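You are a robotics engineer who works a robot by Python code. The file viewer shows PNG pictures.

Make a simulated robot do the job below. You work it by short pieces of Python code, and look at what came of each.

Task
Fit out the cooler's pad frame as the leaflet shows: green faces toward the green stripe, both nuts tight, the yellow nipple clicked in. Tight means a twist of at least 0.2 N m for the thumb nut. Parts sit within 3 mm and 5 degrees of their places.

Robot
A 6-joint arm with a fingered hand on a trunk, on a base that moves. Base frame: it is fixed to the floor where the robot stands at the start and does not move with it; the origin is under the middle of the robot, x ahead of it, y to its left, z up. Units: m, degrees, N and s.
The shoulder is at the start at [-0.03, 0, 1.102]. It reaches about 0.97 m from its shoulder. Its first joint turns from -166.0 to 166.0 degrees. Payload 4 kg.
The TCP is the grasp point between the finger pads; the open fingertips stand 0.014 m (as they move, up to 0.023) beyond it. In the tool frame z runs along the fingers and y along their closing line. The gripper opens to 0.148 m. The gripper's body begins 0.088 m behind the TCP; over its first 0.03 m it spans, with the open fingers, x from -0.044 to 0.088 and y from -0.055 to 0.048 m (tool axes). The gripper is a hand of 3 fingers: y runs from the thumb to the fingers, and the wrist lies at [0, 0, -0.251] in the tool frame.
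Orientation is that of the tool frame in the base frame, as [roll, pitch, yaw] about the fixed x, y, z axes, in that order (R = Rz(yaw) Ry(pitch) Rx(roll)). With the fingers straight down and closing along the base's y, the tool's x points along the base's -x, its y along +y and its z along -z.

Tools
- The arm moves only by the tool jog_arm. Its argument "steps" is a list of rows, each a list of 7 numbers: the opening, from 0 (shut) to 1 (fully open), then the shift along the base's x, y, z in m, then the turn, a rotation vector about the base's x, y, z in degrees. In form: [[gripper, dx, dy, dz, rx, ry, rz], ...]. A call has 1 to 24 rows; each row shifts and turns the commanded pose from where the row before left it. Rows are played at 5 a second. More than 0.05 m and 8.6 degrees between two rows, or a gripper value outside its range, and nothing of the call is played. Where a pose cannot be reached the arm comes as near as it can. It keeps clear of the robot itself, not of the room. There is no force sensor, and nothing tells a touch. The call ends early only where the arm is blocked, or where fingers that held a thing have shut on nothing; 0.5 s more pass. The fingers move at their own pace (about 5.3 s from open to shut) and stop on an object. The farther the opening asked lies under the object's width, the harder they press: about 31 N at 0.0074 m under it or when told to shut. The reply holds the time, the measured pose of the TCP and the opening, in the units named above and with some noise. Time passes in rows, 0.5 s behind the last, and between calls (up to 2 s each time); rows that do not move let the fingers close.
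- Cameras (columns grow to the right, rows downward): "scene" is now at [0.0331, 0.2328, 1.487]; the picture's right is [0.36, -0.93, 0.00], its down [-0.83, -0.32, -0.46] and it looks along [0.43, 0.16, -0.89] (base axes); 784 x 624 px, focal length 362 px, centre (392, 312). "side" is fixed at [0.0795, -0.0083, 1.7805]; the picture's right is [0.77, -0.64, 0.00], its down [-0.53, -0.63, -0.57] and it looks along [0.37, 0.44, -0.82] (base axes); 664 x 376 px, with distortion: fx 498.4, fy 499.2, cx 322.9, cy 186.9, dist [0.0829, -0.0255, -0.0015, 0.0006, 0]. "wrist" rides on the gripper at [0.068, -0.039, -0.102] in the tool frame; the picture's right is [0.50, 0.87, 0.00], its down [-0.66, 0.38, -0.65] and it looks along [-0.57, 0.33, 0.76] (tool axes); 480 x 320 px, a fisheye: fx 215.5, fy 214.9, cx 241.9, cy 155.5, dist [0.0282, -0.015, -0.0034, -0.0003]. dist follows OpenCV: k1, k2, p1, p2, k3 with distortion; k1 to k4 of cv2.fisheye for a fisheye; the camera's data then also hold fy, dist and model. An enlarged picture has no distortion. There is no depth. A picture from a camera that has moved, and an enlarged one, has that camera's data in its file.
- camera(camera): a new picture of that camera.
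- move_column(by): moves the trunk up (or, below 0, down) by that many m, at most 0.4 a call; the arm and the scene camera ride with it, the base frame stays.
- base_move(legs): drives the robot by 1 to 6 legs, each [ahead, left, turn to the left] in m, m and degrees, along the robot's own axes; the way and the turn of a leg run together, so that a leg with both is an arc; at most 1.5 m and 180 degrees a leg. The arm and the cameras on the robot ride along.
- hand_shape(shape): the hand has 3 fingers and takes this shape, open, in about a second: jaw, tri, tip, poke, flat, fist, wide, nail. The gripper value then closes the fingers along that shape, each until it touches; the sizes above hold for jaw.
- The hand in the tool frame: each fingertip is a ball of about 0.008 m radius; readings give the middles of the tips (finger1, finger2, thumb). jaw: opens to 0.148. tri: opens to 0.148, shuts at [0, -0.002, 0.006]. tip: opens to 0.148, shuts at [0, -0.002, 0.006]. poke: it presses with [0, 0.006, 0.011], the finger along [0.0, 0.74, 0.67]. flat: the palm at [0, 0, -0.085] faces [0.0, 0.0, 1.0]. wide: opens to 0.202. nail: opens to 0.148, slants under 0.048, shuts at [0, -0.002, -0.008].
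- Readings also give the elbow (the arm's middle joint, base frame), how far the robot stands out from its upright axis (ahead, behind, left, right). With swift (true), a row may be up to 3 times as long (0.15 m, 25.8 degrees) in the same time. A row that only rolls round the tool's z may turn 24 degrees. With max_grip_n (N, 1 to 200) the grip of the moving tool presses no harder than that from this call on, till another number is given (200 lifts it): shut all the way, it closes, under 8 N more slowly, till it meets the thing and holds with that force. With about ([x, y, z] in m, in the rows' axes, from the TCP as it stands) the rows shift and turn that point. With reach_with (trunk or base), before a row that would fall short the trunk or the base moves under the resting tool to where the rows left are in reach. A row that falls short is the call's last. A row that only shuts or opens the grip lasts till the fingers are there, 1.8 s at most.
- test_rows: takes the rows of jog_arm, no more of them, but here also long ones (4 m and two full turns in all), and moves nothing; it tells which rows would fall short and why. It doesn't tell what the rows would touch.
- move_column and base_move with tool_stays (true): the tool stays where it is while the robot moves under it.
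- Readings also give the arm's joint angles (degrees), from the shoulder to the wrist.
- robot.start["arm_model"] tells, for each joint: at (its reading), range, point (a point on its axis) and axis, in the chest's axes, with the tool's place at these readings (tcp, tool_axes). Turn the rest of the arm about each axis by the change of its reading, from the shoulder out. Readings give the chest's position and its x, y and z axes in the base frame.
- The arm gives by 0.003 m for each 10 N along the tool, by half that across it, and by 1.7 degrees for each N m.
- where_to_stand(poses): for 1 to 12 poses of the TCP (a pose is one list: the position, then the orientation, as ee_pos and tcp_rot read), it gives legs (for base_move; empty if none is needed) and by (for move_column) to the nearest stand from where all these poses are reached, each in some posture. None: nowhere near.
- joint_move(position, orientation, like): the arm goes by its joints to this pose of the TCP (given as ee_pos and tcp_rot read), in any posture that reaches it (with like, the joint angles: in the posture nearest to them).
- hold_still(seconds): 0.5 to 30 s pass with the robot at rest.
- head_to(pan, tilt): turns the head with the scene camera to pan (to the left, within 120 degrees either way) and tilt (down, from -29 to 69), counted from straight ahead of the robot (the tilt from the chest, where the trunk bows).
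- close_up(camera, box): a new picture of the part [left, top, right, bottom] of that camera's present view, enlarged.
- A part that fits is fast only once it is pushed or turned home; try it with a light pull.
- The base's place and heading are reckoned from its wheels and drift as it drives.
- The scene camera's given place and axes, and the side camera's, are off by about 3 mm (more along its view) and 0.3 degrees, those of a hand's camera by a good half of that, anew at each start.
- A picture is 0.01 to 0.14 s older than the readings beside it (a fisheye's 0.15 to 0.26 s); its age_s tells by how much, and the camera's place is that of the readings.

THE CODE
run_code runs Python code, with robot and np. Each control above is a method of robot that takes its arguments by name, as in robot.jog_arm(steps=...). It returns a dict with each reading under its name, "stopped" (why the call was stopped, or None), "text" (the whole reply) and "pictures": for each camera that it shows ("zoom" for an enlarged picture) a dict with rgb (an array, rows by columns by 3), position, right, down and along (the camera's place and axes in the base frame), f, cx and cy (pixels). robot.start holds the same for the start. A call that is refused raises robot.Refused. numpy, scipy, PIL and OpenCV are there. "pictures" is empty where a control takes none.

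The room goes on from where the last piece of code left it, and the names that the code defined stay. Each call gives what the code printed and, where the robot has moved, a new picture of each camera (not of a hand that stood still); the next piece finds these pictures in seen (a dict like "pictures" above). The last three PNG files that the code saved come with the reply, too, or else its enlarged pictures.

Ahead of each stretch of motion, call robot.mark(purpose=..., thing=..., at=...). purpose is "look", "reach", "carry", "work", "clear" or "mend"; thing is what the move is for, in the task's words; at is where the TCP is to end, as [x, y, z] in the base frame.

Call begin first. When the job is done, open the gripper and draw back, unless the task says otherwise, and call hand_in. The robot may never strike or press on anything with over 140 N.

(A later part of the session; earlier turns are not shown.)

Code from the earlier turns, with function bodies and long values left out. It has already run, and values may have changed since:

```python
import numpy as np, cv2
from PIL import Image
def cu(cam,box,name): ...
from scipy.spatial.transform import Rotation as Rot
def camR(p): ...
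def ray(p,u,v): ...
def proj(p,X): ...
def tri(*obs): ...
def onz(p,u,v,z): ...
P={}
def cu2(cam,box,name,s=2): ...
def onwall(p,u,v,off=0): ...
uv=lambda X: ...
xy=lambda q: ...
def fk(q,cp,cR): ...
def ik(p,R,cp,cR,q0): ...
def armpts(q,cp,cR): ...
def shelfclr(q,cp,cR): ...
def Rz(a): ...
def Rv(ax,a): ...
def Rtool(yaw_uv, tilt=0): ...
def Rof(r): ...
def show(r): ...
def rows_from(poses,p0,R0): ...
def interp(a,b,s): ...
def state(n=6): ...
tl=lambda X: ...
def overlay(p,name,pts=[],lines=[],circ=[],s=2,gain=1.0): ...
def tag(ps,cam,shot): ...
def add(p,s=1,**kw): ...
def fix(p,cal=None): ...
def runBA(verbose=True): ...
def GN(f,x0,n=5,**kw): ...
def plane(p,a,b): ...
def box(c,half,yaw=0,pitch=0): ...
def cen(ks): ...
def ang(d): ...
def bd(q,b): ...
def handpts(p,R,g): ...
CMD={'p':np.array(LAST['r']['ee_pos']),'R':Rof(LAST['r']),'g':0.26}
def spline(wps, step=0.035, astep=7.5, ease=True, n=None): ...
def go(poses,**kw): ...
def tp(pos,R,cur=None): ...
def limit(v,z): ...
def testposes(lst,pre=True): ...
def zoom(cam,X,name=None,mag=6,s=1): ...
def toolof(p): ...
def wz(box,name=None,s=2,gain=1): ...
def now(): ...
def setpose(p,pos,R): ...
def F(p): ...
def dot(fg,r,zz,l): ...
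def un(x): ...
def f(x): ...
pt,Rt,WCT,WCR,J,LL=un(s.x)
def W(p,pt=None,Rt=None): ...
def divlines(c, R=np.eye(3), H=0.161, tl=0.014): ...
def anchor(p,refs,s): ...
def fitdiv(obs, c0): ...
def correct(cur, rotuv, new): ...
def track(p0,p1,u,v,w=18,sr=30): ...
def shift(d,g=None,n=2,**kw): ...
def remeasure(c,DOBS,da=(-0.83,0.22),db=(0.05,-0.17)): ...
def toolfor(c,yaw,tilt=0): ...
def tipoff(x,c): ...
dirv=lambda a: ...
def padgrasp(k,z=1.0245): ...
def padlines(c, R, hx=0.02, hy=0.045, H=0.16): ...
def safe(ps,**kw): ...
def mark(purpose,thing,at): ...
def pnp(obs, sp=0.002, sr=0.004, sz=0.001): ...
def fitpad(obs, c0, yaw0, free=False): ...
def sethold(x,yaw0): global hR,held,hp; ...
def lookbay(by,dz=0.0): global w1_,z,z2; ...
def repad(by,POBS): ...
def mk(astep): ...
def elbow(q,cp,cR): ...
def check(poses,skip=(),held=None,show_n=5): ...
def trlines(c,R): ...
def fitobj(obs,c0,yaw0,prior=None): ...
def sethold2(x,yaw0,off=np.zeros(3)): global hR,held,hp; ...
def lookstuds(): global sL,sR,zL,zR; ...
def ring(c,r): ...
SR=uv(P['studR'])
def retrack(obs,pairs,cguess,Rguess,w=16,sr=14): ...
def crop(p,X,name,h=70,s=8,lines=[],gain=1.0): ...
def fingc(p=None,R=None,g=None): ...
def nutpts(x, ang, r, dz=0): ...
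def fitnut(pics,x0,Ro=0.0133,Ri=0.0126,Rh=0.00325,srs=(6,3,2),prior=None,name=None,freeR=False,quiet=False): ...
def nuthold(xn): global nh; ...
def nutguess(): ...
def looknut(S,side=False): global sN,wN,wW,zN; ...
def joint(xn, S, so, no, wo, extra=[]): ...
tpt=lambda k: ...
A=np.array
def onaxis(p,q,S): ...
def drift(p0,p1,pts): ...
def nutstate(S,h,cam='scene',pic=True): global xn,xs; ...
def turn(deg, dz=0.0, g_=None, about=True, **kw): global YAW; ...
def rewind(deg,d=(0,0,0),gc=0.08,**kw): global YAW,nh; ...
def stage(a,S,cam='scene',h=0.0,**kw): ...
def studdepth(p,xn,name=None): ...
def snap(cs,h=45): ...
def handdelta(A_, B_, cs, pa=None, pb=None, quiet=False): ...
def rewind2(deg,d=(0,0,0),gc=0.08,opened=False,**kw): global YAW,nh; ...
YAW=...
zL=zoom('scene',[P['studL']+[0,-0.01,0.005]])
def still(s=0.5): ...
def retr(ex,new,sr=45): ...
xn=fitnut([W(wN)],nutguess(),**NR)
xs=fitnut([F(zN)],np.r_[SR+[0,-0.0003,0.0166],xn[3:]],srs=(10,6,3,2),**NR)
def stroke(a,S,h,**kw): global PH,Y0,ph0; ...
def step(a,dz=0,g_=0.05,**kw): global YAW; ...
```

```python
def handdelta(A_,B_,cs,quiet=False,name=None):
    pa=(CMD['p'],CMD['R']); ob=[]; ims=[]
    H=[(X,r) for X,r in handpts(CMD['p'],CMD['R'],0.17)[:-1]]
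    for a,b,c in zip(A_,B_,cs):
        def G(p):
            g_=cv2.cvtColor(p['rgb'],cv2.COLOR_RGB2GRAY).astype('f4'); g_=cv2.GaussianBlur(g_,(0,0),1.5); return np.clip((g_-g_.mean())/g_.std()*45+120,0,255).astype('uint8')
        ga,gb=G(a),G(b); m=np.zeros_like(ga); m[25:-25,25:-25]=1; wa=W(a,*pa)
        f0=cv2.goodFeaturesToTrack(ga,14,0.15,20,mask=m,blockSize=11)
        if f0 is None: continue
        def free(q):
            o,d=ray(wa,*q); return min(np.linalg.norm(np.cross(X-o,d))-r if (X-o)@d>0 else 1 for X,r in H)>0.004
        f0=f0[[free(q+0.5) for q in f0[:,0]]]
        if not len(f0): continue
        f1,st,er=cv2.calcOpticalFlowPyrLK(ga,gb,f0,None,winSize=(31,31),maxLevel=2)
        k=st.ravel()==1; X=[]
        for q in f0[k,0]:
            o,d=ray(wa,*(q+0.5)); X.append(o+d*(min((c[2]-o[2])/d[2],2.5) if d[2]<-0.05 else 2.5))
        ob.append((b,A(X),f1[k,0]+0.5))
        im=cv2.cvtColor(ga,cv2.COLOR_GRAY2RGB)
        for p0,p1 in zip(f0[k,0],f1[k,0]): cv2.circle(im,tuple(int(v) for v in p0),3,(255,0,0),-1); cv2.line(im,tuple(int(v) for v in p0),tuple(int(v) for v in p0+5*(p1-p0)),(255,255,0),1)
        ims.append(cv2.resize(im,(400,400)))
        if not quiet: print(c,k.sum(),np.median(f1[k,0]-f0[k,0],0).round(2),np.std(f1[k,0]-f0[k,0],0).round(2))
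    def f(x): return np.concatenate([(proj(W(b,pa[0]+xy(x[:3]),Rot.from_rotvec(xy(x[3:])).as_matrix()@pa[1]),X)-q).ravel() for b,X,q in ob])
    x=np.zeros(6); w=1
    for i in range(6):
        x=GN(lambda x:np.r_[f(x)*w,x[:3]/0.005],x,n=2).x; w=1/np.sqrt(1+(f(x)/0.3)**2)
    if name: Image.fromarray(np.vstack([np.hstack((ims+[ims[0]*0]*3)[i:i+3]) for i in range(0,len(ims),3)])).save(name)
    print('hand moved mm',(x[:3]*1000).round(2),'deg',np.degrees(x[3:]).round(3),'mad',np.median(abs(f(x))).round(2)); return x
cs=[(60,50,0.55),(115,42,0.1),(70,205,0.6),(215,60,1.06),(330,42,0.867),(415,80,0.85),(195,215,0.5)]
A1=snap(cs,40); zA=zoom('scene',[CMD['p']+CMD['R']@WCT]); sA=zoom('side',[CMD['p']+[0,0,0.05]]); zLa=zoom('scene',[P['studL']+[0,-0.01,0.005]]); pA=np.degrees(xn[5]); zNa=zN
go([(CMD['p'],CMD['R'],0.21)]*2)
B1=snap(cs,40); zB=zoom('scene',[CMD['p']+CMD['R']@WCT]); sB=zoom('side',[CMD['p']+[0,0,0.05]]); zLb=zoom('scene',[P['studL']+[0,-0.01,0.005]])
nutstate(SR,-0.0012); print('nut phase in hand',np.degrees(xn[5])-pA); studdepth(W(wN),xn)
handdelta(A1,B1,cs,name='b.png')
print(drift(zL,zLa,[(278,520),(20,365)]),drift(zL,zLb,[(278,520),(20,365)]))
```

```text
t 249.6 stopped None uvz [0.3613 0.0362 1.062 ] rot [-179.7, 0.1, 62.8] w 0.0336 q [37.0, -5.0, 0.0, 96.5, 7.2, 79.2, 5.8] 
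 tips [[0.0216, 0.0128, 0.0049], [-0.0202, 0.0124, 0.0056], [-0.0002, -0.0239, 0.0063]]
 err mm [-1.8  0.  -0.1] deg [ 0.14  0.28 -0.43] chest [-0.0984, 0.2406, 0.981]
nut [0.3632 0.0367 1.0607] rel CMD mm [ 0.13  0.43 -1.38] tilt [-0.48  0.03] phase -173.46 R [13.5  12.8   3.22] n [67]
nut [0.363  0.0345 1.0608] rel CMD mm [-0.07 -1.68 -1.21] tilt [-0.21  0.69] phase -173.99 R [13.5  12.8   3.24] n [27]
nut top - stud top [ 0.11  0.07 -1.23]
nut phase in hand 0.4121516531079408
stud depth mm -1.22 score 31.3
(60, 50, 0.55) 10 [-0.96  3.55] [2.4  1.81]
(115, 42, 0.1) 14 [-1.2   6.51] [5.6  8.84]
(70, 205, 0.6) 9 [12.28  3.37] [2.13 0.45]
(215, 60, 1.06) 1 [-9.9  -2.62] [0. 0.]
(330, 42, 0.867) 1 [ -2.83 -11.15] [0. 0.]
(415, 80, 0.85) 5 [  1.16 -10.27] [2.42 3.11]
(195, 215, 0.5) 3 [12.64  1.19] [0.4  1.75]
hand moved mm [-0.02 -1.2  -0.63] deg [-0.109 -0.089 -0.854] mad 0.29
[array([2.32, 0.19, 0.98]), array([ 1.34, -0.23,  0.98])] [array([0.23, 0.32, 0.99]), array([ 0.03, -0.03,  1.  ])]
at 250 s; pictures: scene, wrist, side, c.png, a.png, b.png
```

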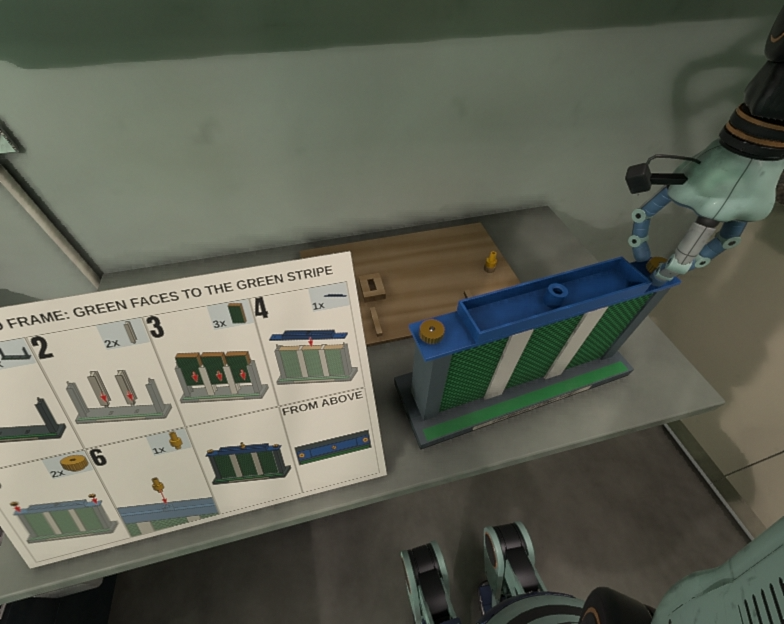

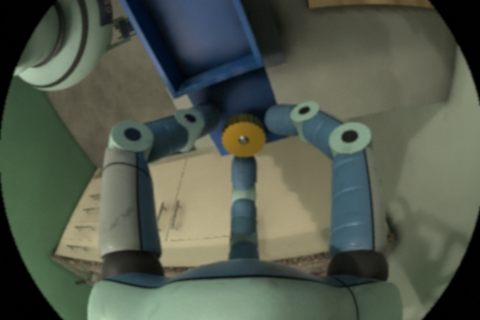

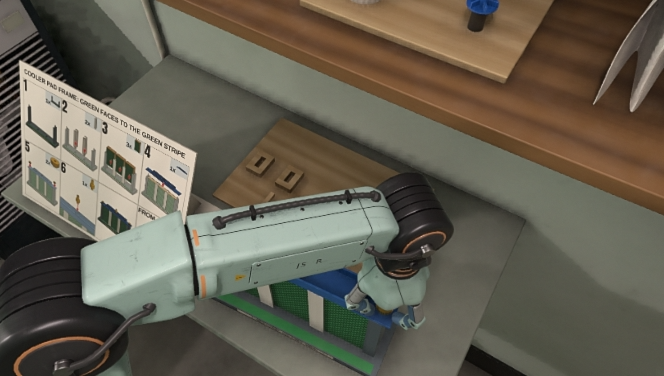

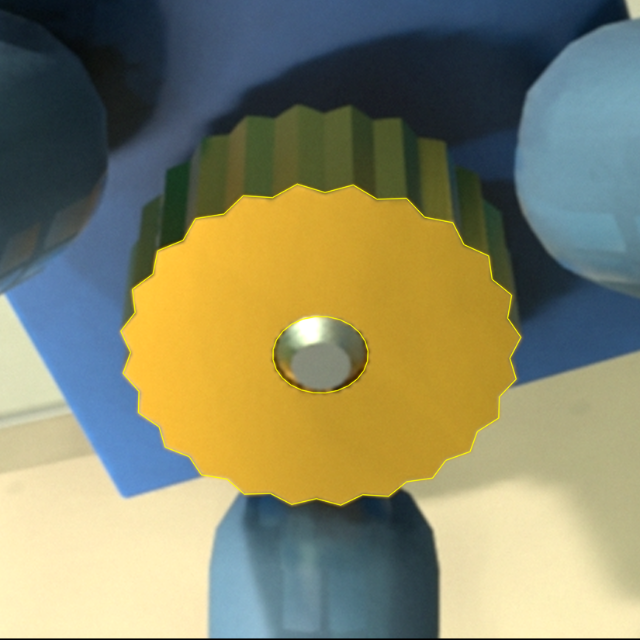

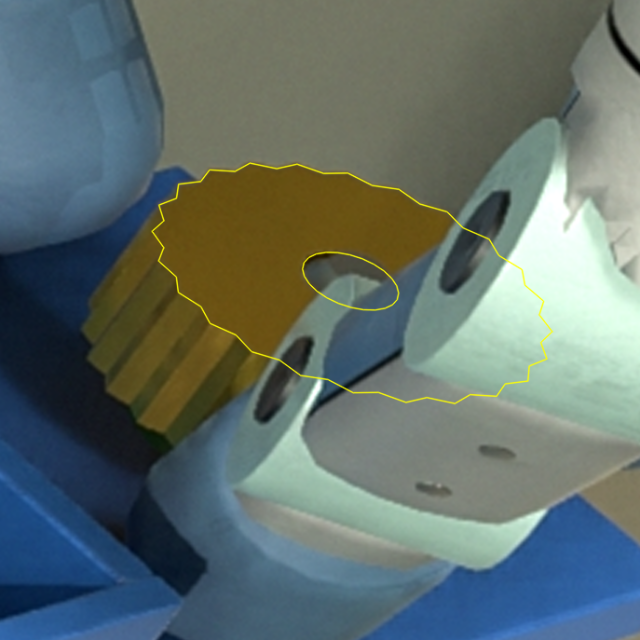

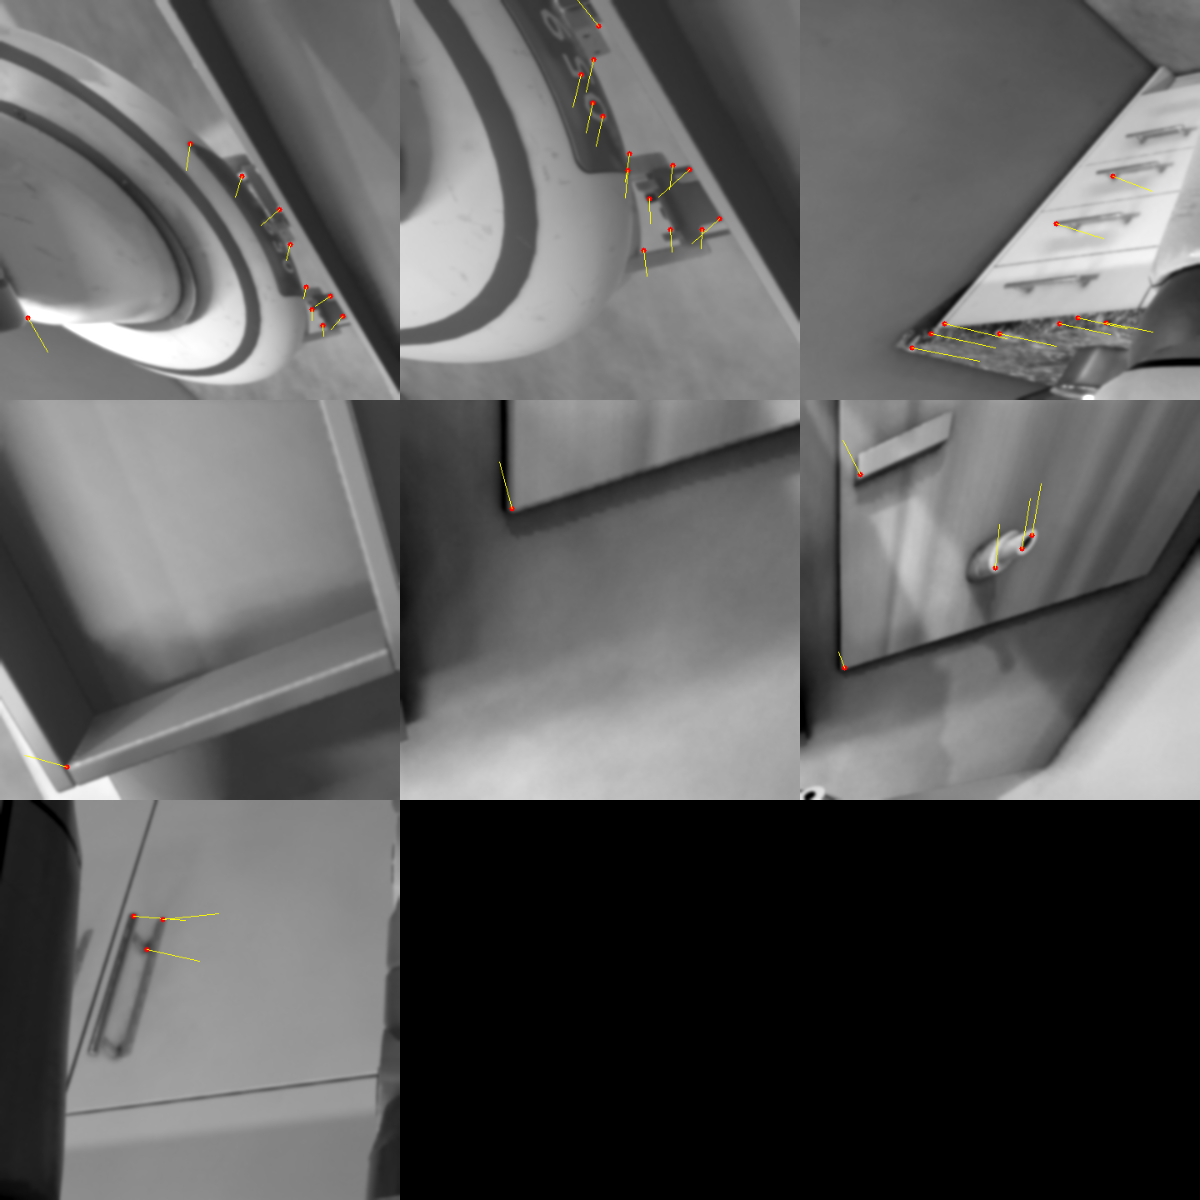

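```python
print([p['age_s'] for p in (A1[0],zA,sA,B1[0],zB,sB)])
def flow(a,b,n=60):
    G=lambda p:cv2.GaussianBlur(cv2.cvtColor(np.clip(p['rgb']*(110/p['rgb'].mean()),0,255).astype('uint8'),cv2.COLOR_RGB2GRAY),(0,0),1.0)
    ga,gb=G(a),G(b); f0=cv2.goodFeaturesToTrack(ga,n,0.02,18,blockSize=9); f1,st,_=cv2.calcOpticalFlowPyrLK(ga,gb,f0,None,winSize=(21,21),maxLevel=2)
    d=f1[:,0]-f0[:,0]-[b['cx']-a['cx'],b['cy']-a['cy']]; im=cv2.resize(np.clip(a['rgb']*1.5,0,255).astype('uint8'),None,fx=2,fy=2)
    for p0,dd in zip(f0[:,0],d):
        cv2.circle(im,tuple(int(v*2) for v in p0),3,(255,0,0),-1); cv2.line(im,tuple(int(v*2) for v in p0),tuple(int(v*2) for v in p0+4*dd),(255,255,0),1); cv2.putText(im,'%.1f,%.1f'%tuple(dd),(int(p0[0]*2)+4,int(p0[1]*2)-4),0,0.45,(255,0,255),1)
    return im
Image.fromarray(flow(zA,zB)).save('a.png'); Image.fromarray(flow(sA,sB)).save('b.png')
```

```text
[0.237, 0.039, 0.022, 0.218, 0.02, 0.036]
at 250 s; pictures: a.png, b.png
```

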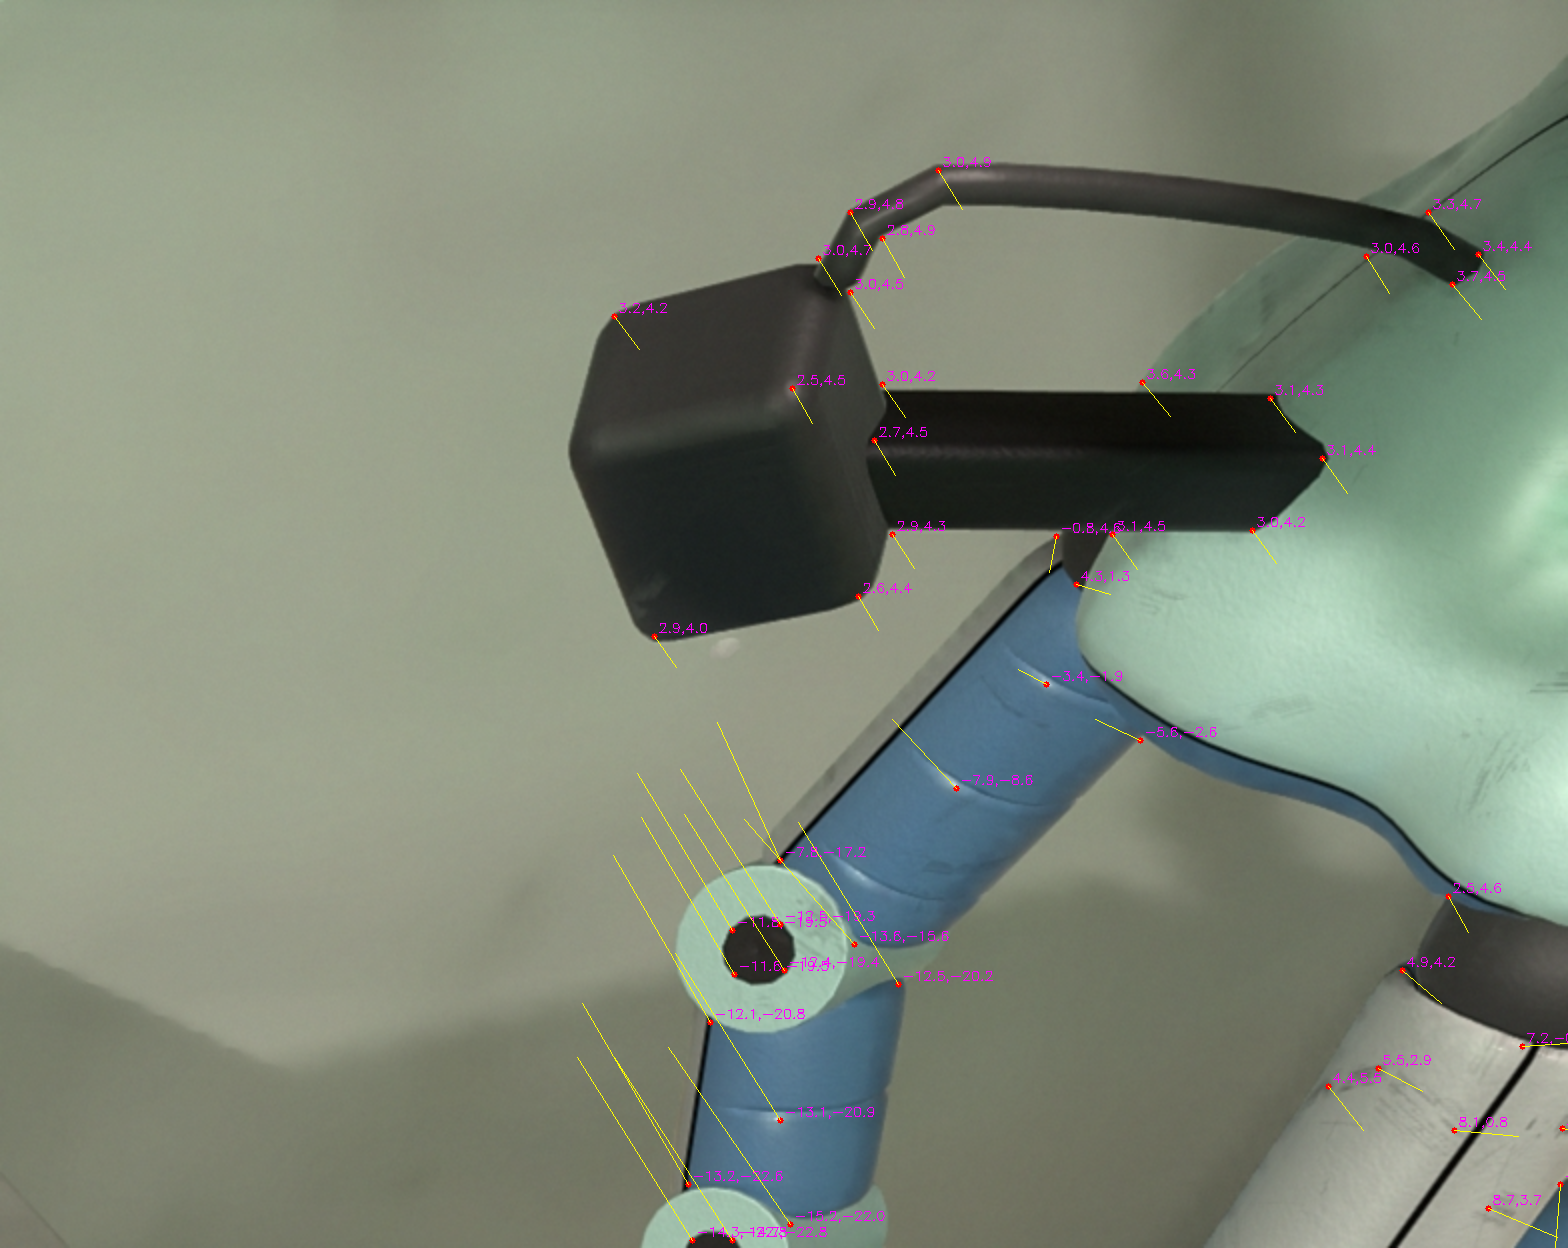

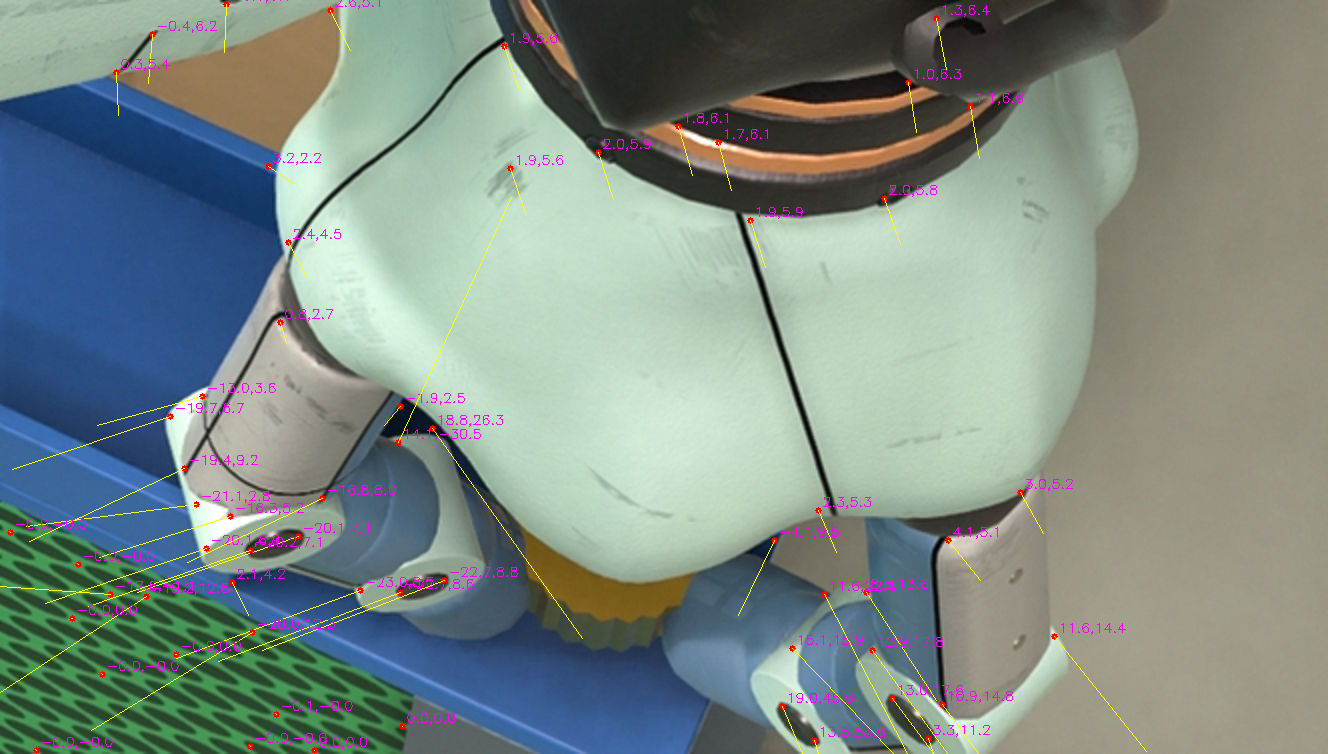

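```python
gn=nutguess(); q=uv(CMD['p'])
ps=spline([(q+[0.0001,0.0003,-0.0021],Rtool(-3),0.21)],n=5); ps+=[(ps[-1][0],ps[-1][1],0.0)]
go(ps,max_grip_n=200); YAW=-3; nuthold(gn)
still(0.6)
nutstate(SR,-0.0012); studdepth(W(wN),xn)
wW=wz([162,62,322,222]); overlay(W(wW),'b.png',gain=1.5)
```

```text
t 251.9 stopped None uvz [0.3608 0.0369 1.0601] rot [-179.8, 0.2, 105.3] w 0.0253 q [36.7, -5.2, 0.0, 96.9, 6.9, 78.9, -36.2] 
 tips [[0.0147, 0.0087, 0.005], [-0.0215, 0.0103, 0.0072], [-0.0006, -0.0221, 0.0057]]
 err mm [-2.3  0.4  0.1] deg [-0.19  0.21  0.07] chest [-0.0987, 0.2406, 0.981]
t 252.5 stopped None uvz [0.3608 0.0369 1.06  ] rot [-179.7, 0.4, 105.1] w 0.0253 q [36.6, -5.2, 0.0, 96.9, 6.6, 78.8, -36.0] 
 tips [[0.0147, 0.0087, 0.005], [-0.0215, 0.0103, 0.0072], [-0.0006, -0.0221, 0.0057]]
nut [0.3641 0.0362 1.0596] rel CMD mm [ 0.97 -0.33 -0.33] tilt [ 0.14 -0.26] phase -173.53 R [13.5  12.8   3.24] n [56]
nut [0.363  0.0352 1.0611] rel CMD mm [-0.19 -1.32  1.13] tilt [-0.53  0.26] phase -174.16 R [13.5  12.81  3.2 ] n [39]
nut top - stud top [ 0.39  0.24 -1.36]
stud depth mm -1.18 score 28.7
at 253 s; pictures: scene, wrist, side, c.png, a.png, b.png
```

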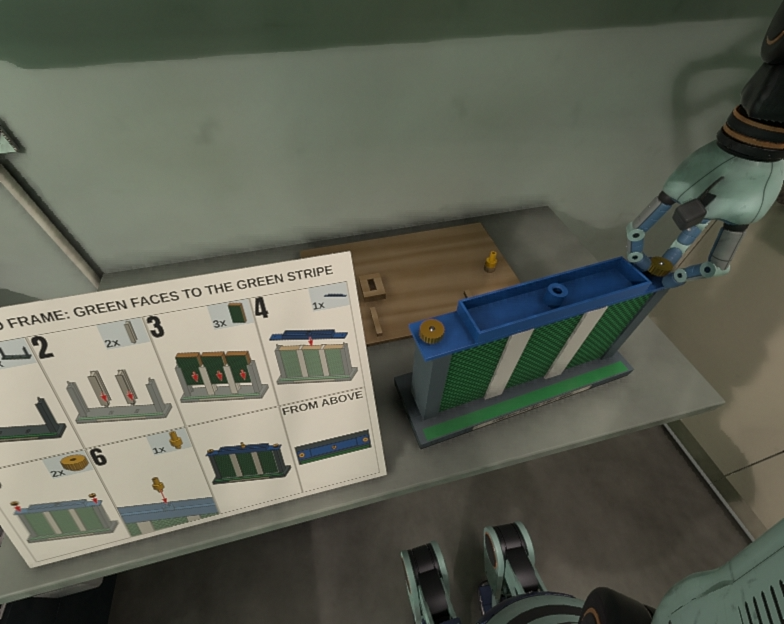

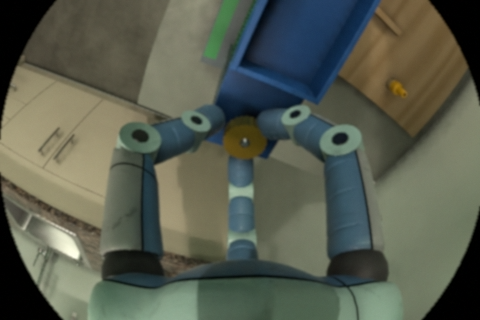

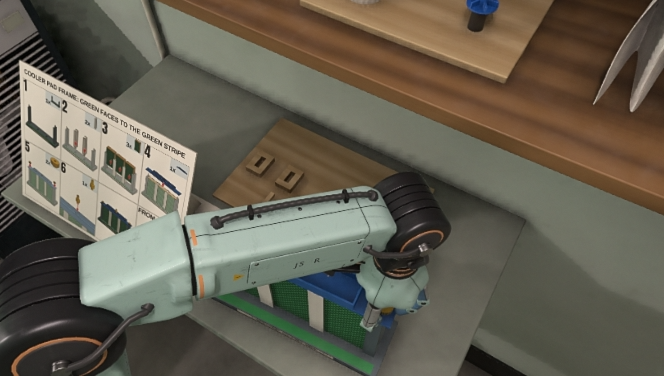

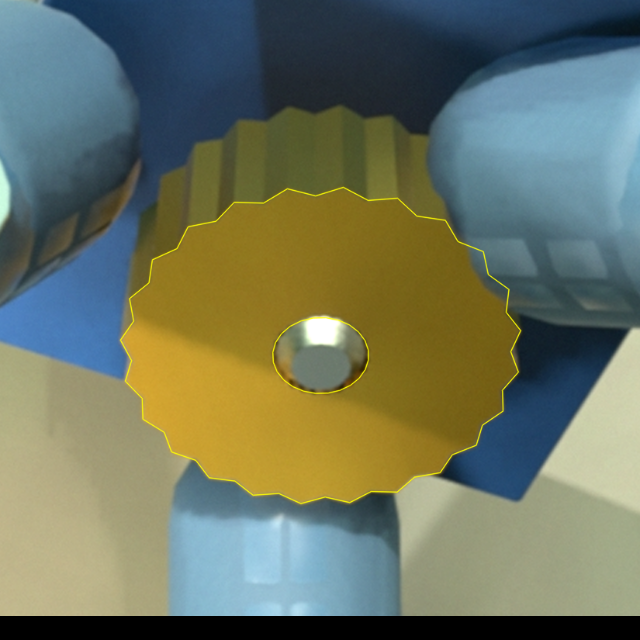

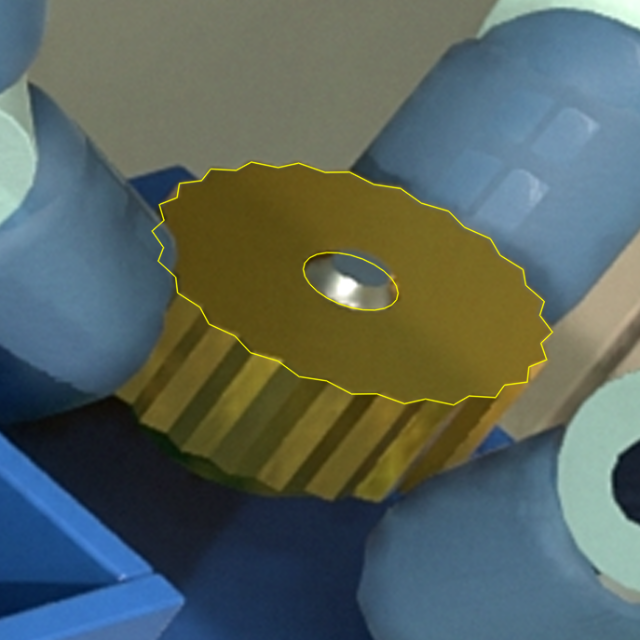

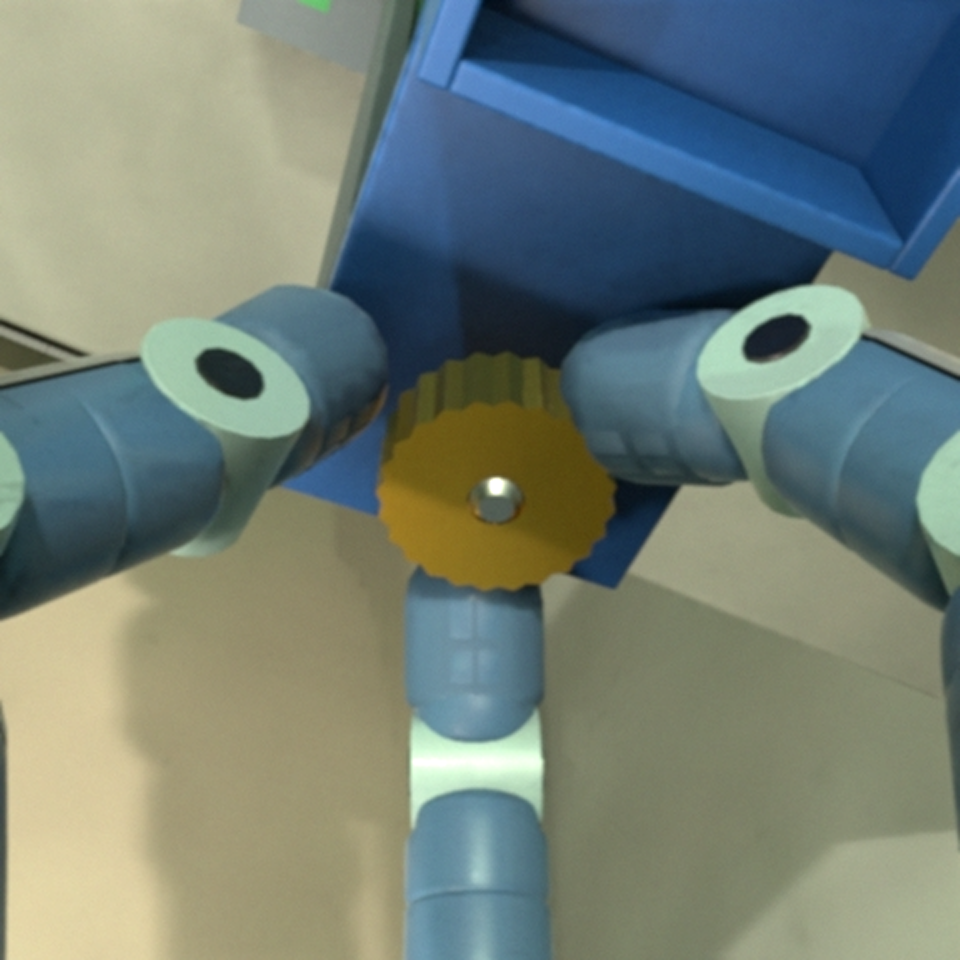

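```python
gn=nutguess()
go([(CMD['p']+[0,0,0.0016],CMD['R'],0.0)]); nuthold(gn)
still(0.8)
nutstate(SR,-0.0012); studdepth(W(wN),xn)
wW=wz([162,62,322,222]); overlay(W(wW),'b.png',gain=1.5)
```

```text
t 252.9 stopped None uvz [0.3609 0.0369 1.0601] rot [-179.5, 0.5, 105.2] w 0.0253 q [36.6, -5.2, 0.0, 96.8, 6.7, 78.9, -36.1] 
 tips [[0.0147, 0.0087, 0.005], [-0.0215, 0.0103, 0.0072], [-0.0006, -0.0221, 0.0057]]
 err mm [-2.2  0.3 -1.5] deg [-0.47  0.53 -0.03] chest [-0.0986, 0.2406, 0.981]
t 253.7 stopped None uvz [0.3609 0.0369 1.0601] rot [-179.7, 0.3, 105.0] w 0.0253 q [36.7, -5.2, 0.0, 96.9, 6.7, 78.9, -36.1] 
 tips [[0.0147, 0.0087, 0.005], [-0.0215, 0.0103, 0.0072], [-0.0006, -0.0221, 0.0057]]
nut [0.3641 0.0362 1.0612] rel CMD mm [ 0.94 -0.31 -0.38] tilt [-0.   -0.25] phase -173.59 R [13.5  12.8   3.25] n [56]
nut [0.3633 0.0343 1.0605] rel CMD mm [ 0.15 -2.23 -1.07] tilt [-0.57 -0.07] phase -173.87 R [13.5  12.8   3.23] n [40]
nut top - stud top [ 0.24  0.15 -1.34]
stud depth mm -1.22 score 28.5
at 254 s; pictures: scene, wrist, side, c.png, a.png, b.png
```

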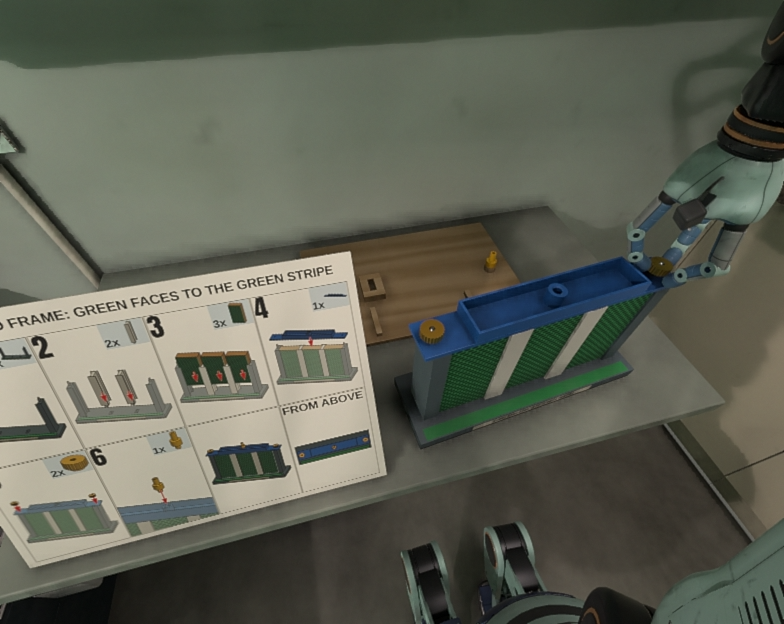

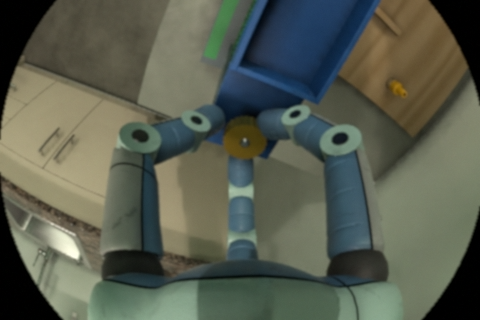

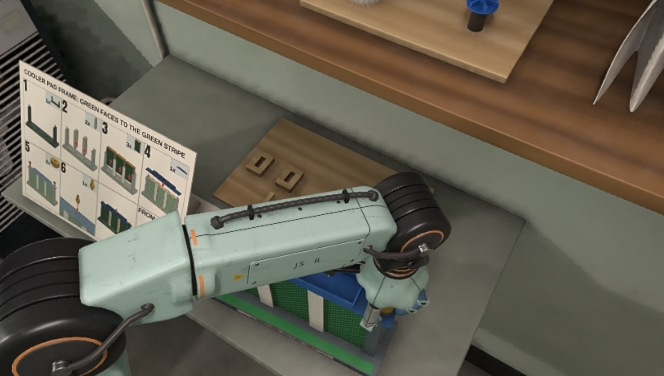

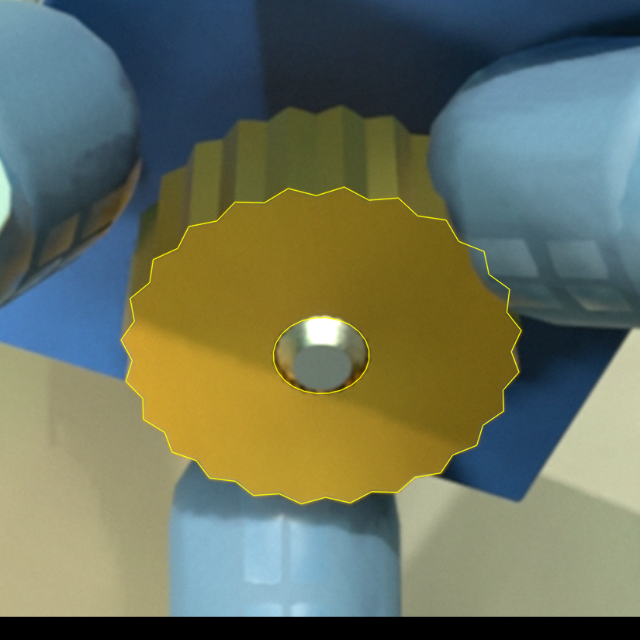

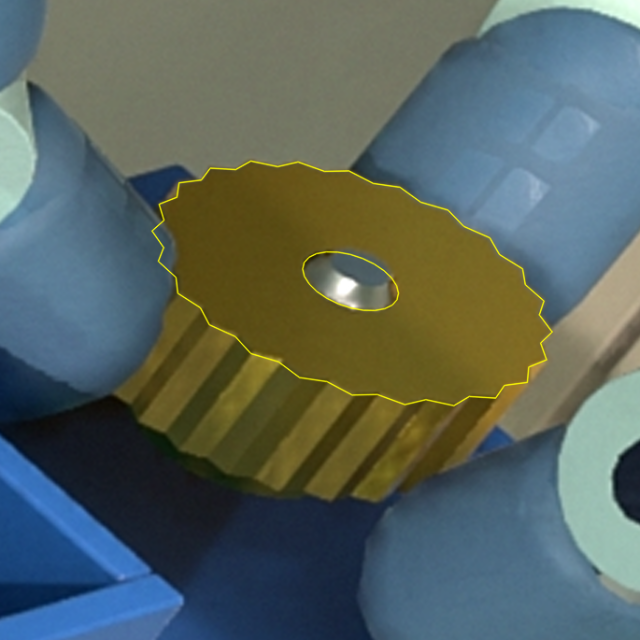

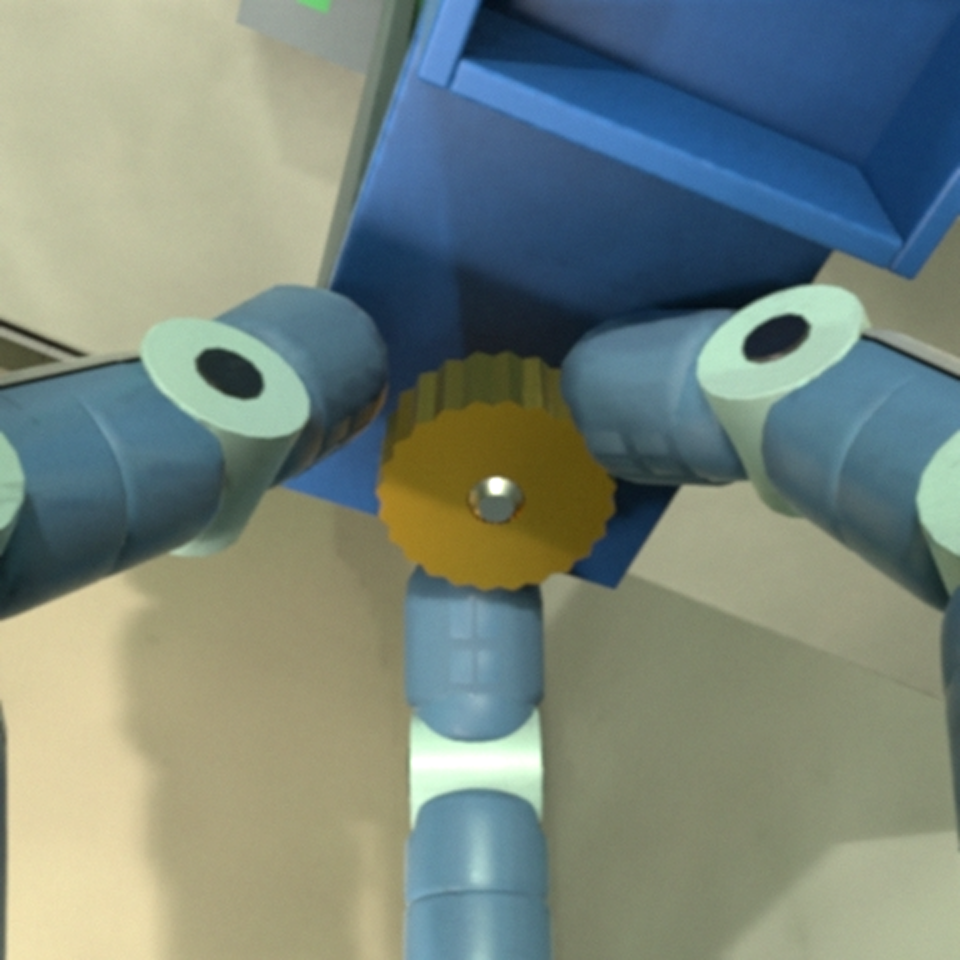

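```python
gn=nutguess()
mark('mend','thumb nut',uv(CMD['p'])+[0,0,0.0006])
p=CMD['p']+xy(A([0.0004,0,0.0007]))
go([(p,CMD['R'],0.2)]); still(0.5)
nuthold(gn); nutstate(SR,-0.0012,pic=False)
if xn[2]-uv(CMD['p'])[2]<-0.9:
    go([(p,CMD['R'],0.0)]); still(0.5)
    nutstate(SR,-0.0012); studdepth(W(wN),xn)
wW=wz([162,62,322,222]); overlay(W(wW),'b.png',gain=1.5)
```

```text
t 254.7 stopped None uvz [0.3625 0.037  1.0622] rot [180.0, 0.1, 105.0] w 0.0309 q [36.9, -5.1, 0.0, 96.6, 7.3, 79.1, -36.3] 
 tips [[0.0194, 0.0125, 0.0064], [-0.0194, 0.0121, 0.0059], [-0.0003, -0.0235, 0.0067]]
 err mm [-1.   0.4 -0.1] deg [-0.1   0.01 -0.23] chest [-0.0983, 0.2406, 0.981]
t 255.2 stopped None uvz [0.3625 0.037  1.0621] rot [180.0, 0.1, 104.9] w 0.0309 q [37.0, -5.1, 0.0, 96.6, 7.3, 79.0, -36.3] 
 tips [[0.0194, 0.0125, 0.0064], [-0.0194, 0.0121, 0.0059], [0.0005, -0.0221, 0.0059]]
nut [0.3631 0.0365 1.0607] rel CMD mm [-0.44 -0.07 -1.57] tilt [-0.25  0.  ] phase -173.21 R [13.5  12.8   3.24] n [63]
nut [0.3631 0.0343 1.0605] rel CMD mm [-0.48 -2.23 -1.74] tilt [-0.29 -0.23] phase -173.52 R [13.5  12.8   3.22] n [40]
nut top - stud top [ 0.08  0.05 -1.39]
at 255 s; pictures: scene, wrist, side, b.png
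```

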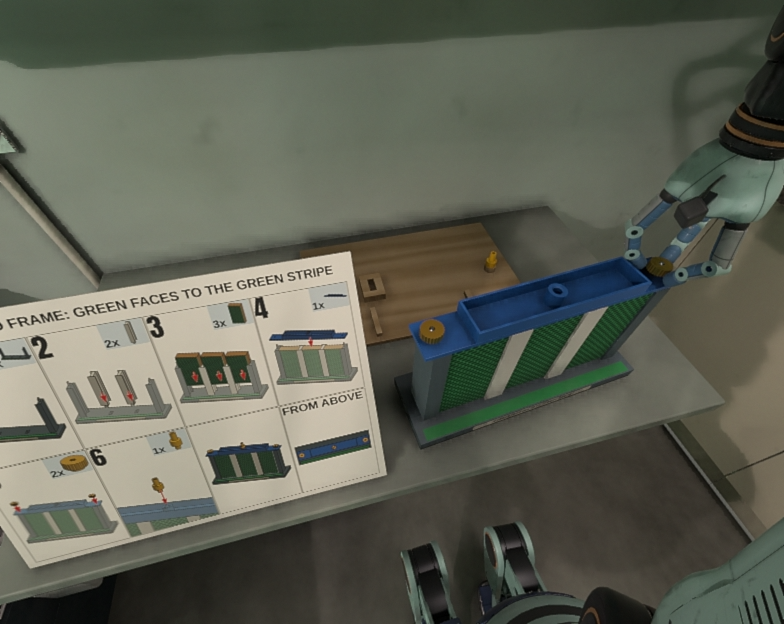

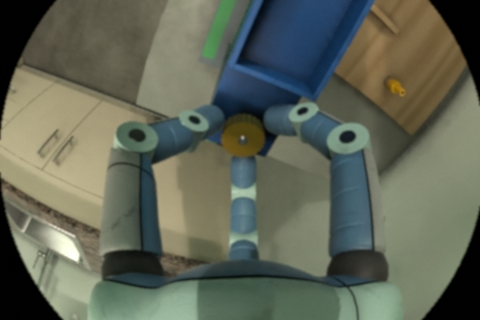

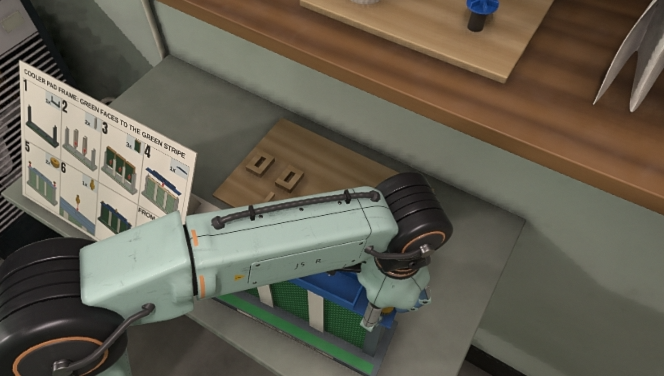

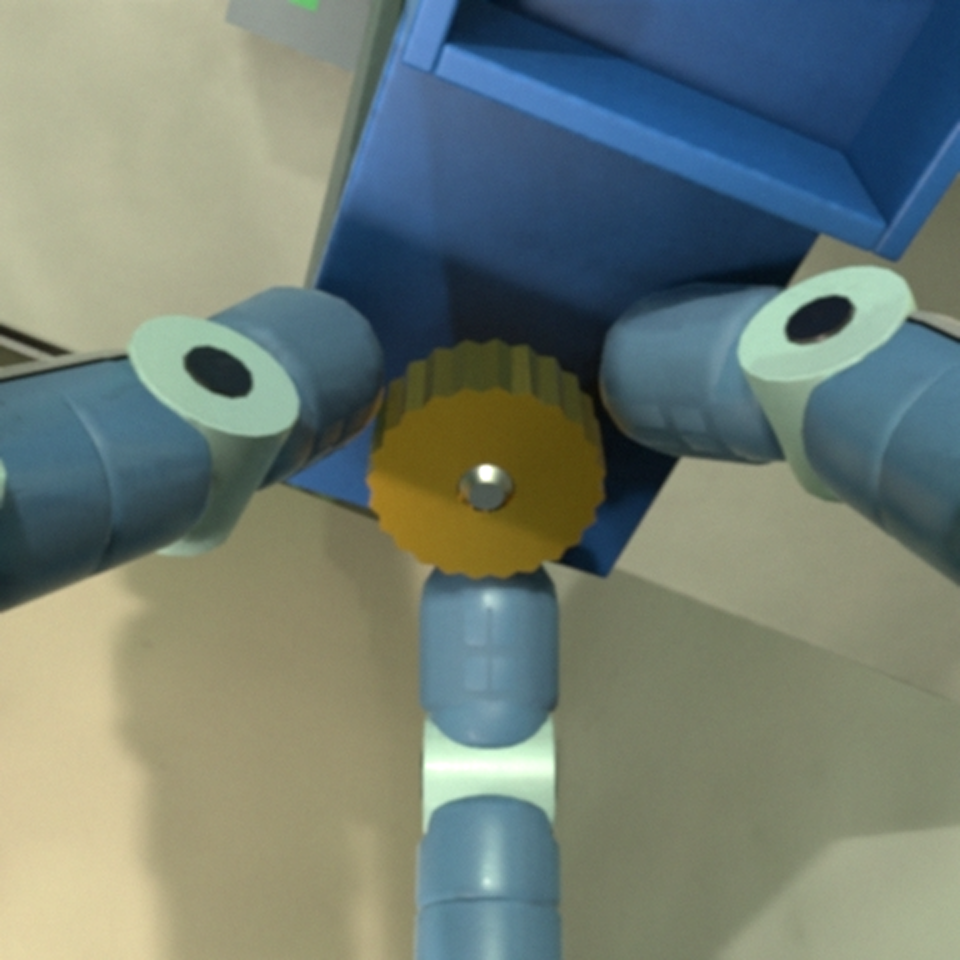

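```python
mark('work','thumb nut',uv(CMD['p']))
go([(CMD['p'],CMD['R'],0.0)]); still(0.5)
nutstate(SR,-0.0012); studdepth(W(wN),xn)
wW=wz([162,62,322,222]); overlay(W(wW),'b.png',gain=1.5)
```

```text
t 256.4 stopped None uvz [0.3633 0.0373 1.0615] rot [180.0, 0.1, 104.9] w 0.0238 q [36.8, -5.1, 0.0, 96.7, 7.3, 79.0, -36.1] 
 tips [[0.0159, 0.0079, 0.0039], [-0.0148, 0.0103, 0.0048], [0.0003, -0.0186, 0.0049]]
 err mm [-0.3  0.7 -0.8] deg [-0.1   0.01 -0.33] chest [-0.0982, 0.2407, 0.981]
t 256.9 stopped None uvz [0.3634 0.0372 1.0615] rot [180.0, 0.1, 104.9] w 0.0238 q [36.8, -5.1, 0.0, 96.7, 7.3, 79.0, -36.1] 
 tips [[0.0159, 0.0079, 0.0039], [-0.0148, 0.0103, 0.0048], [0.0003, -0.0186, 0.0049]]
nut [0.3627 0.0361 1.0615] rel CMD mm [-0.86 -0.44 -0.71] tilt [0.24 0.13] phase -173.3 R [13.5  12.8   3.22] n [46]
nut [0.3626 0.0348 1.061 ] rel CMD mm [-0.96 -1.71 -1.27] tilt [-0.13  0.3 ] phase -174.12 R [13.5  12.81  3.24] n [35]
nut top - stud top [-0.05 -0.03 -1.37]
stud depth mm -1.22 score 26.6
at 257 s; pictures: scene, wrist, side, c.png, a.png, b.png
```

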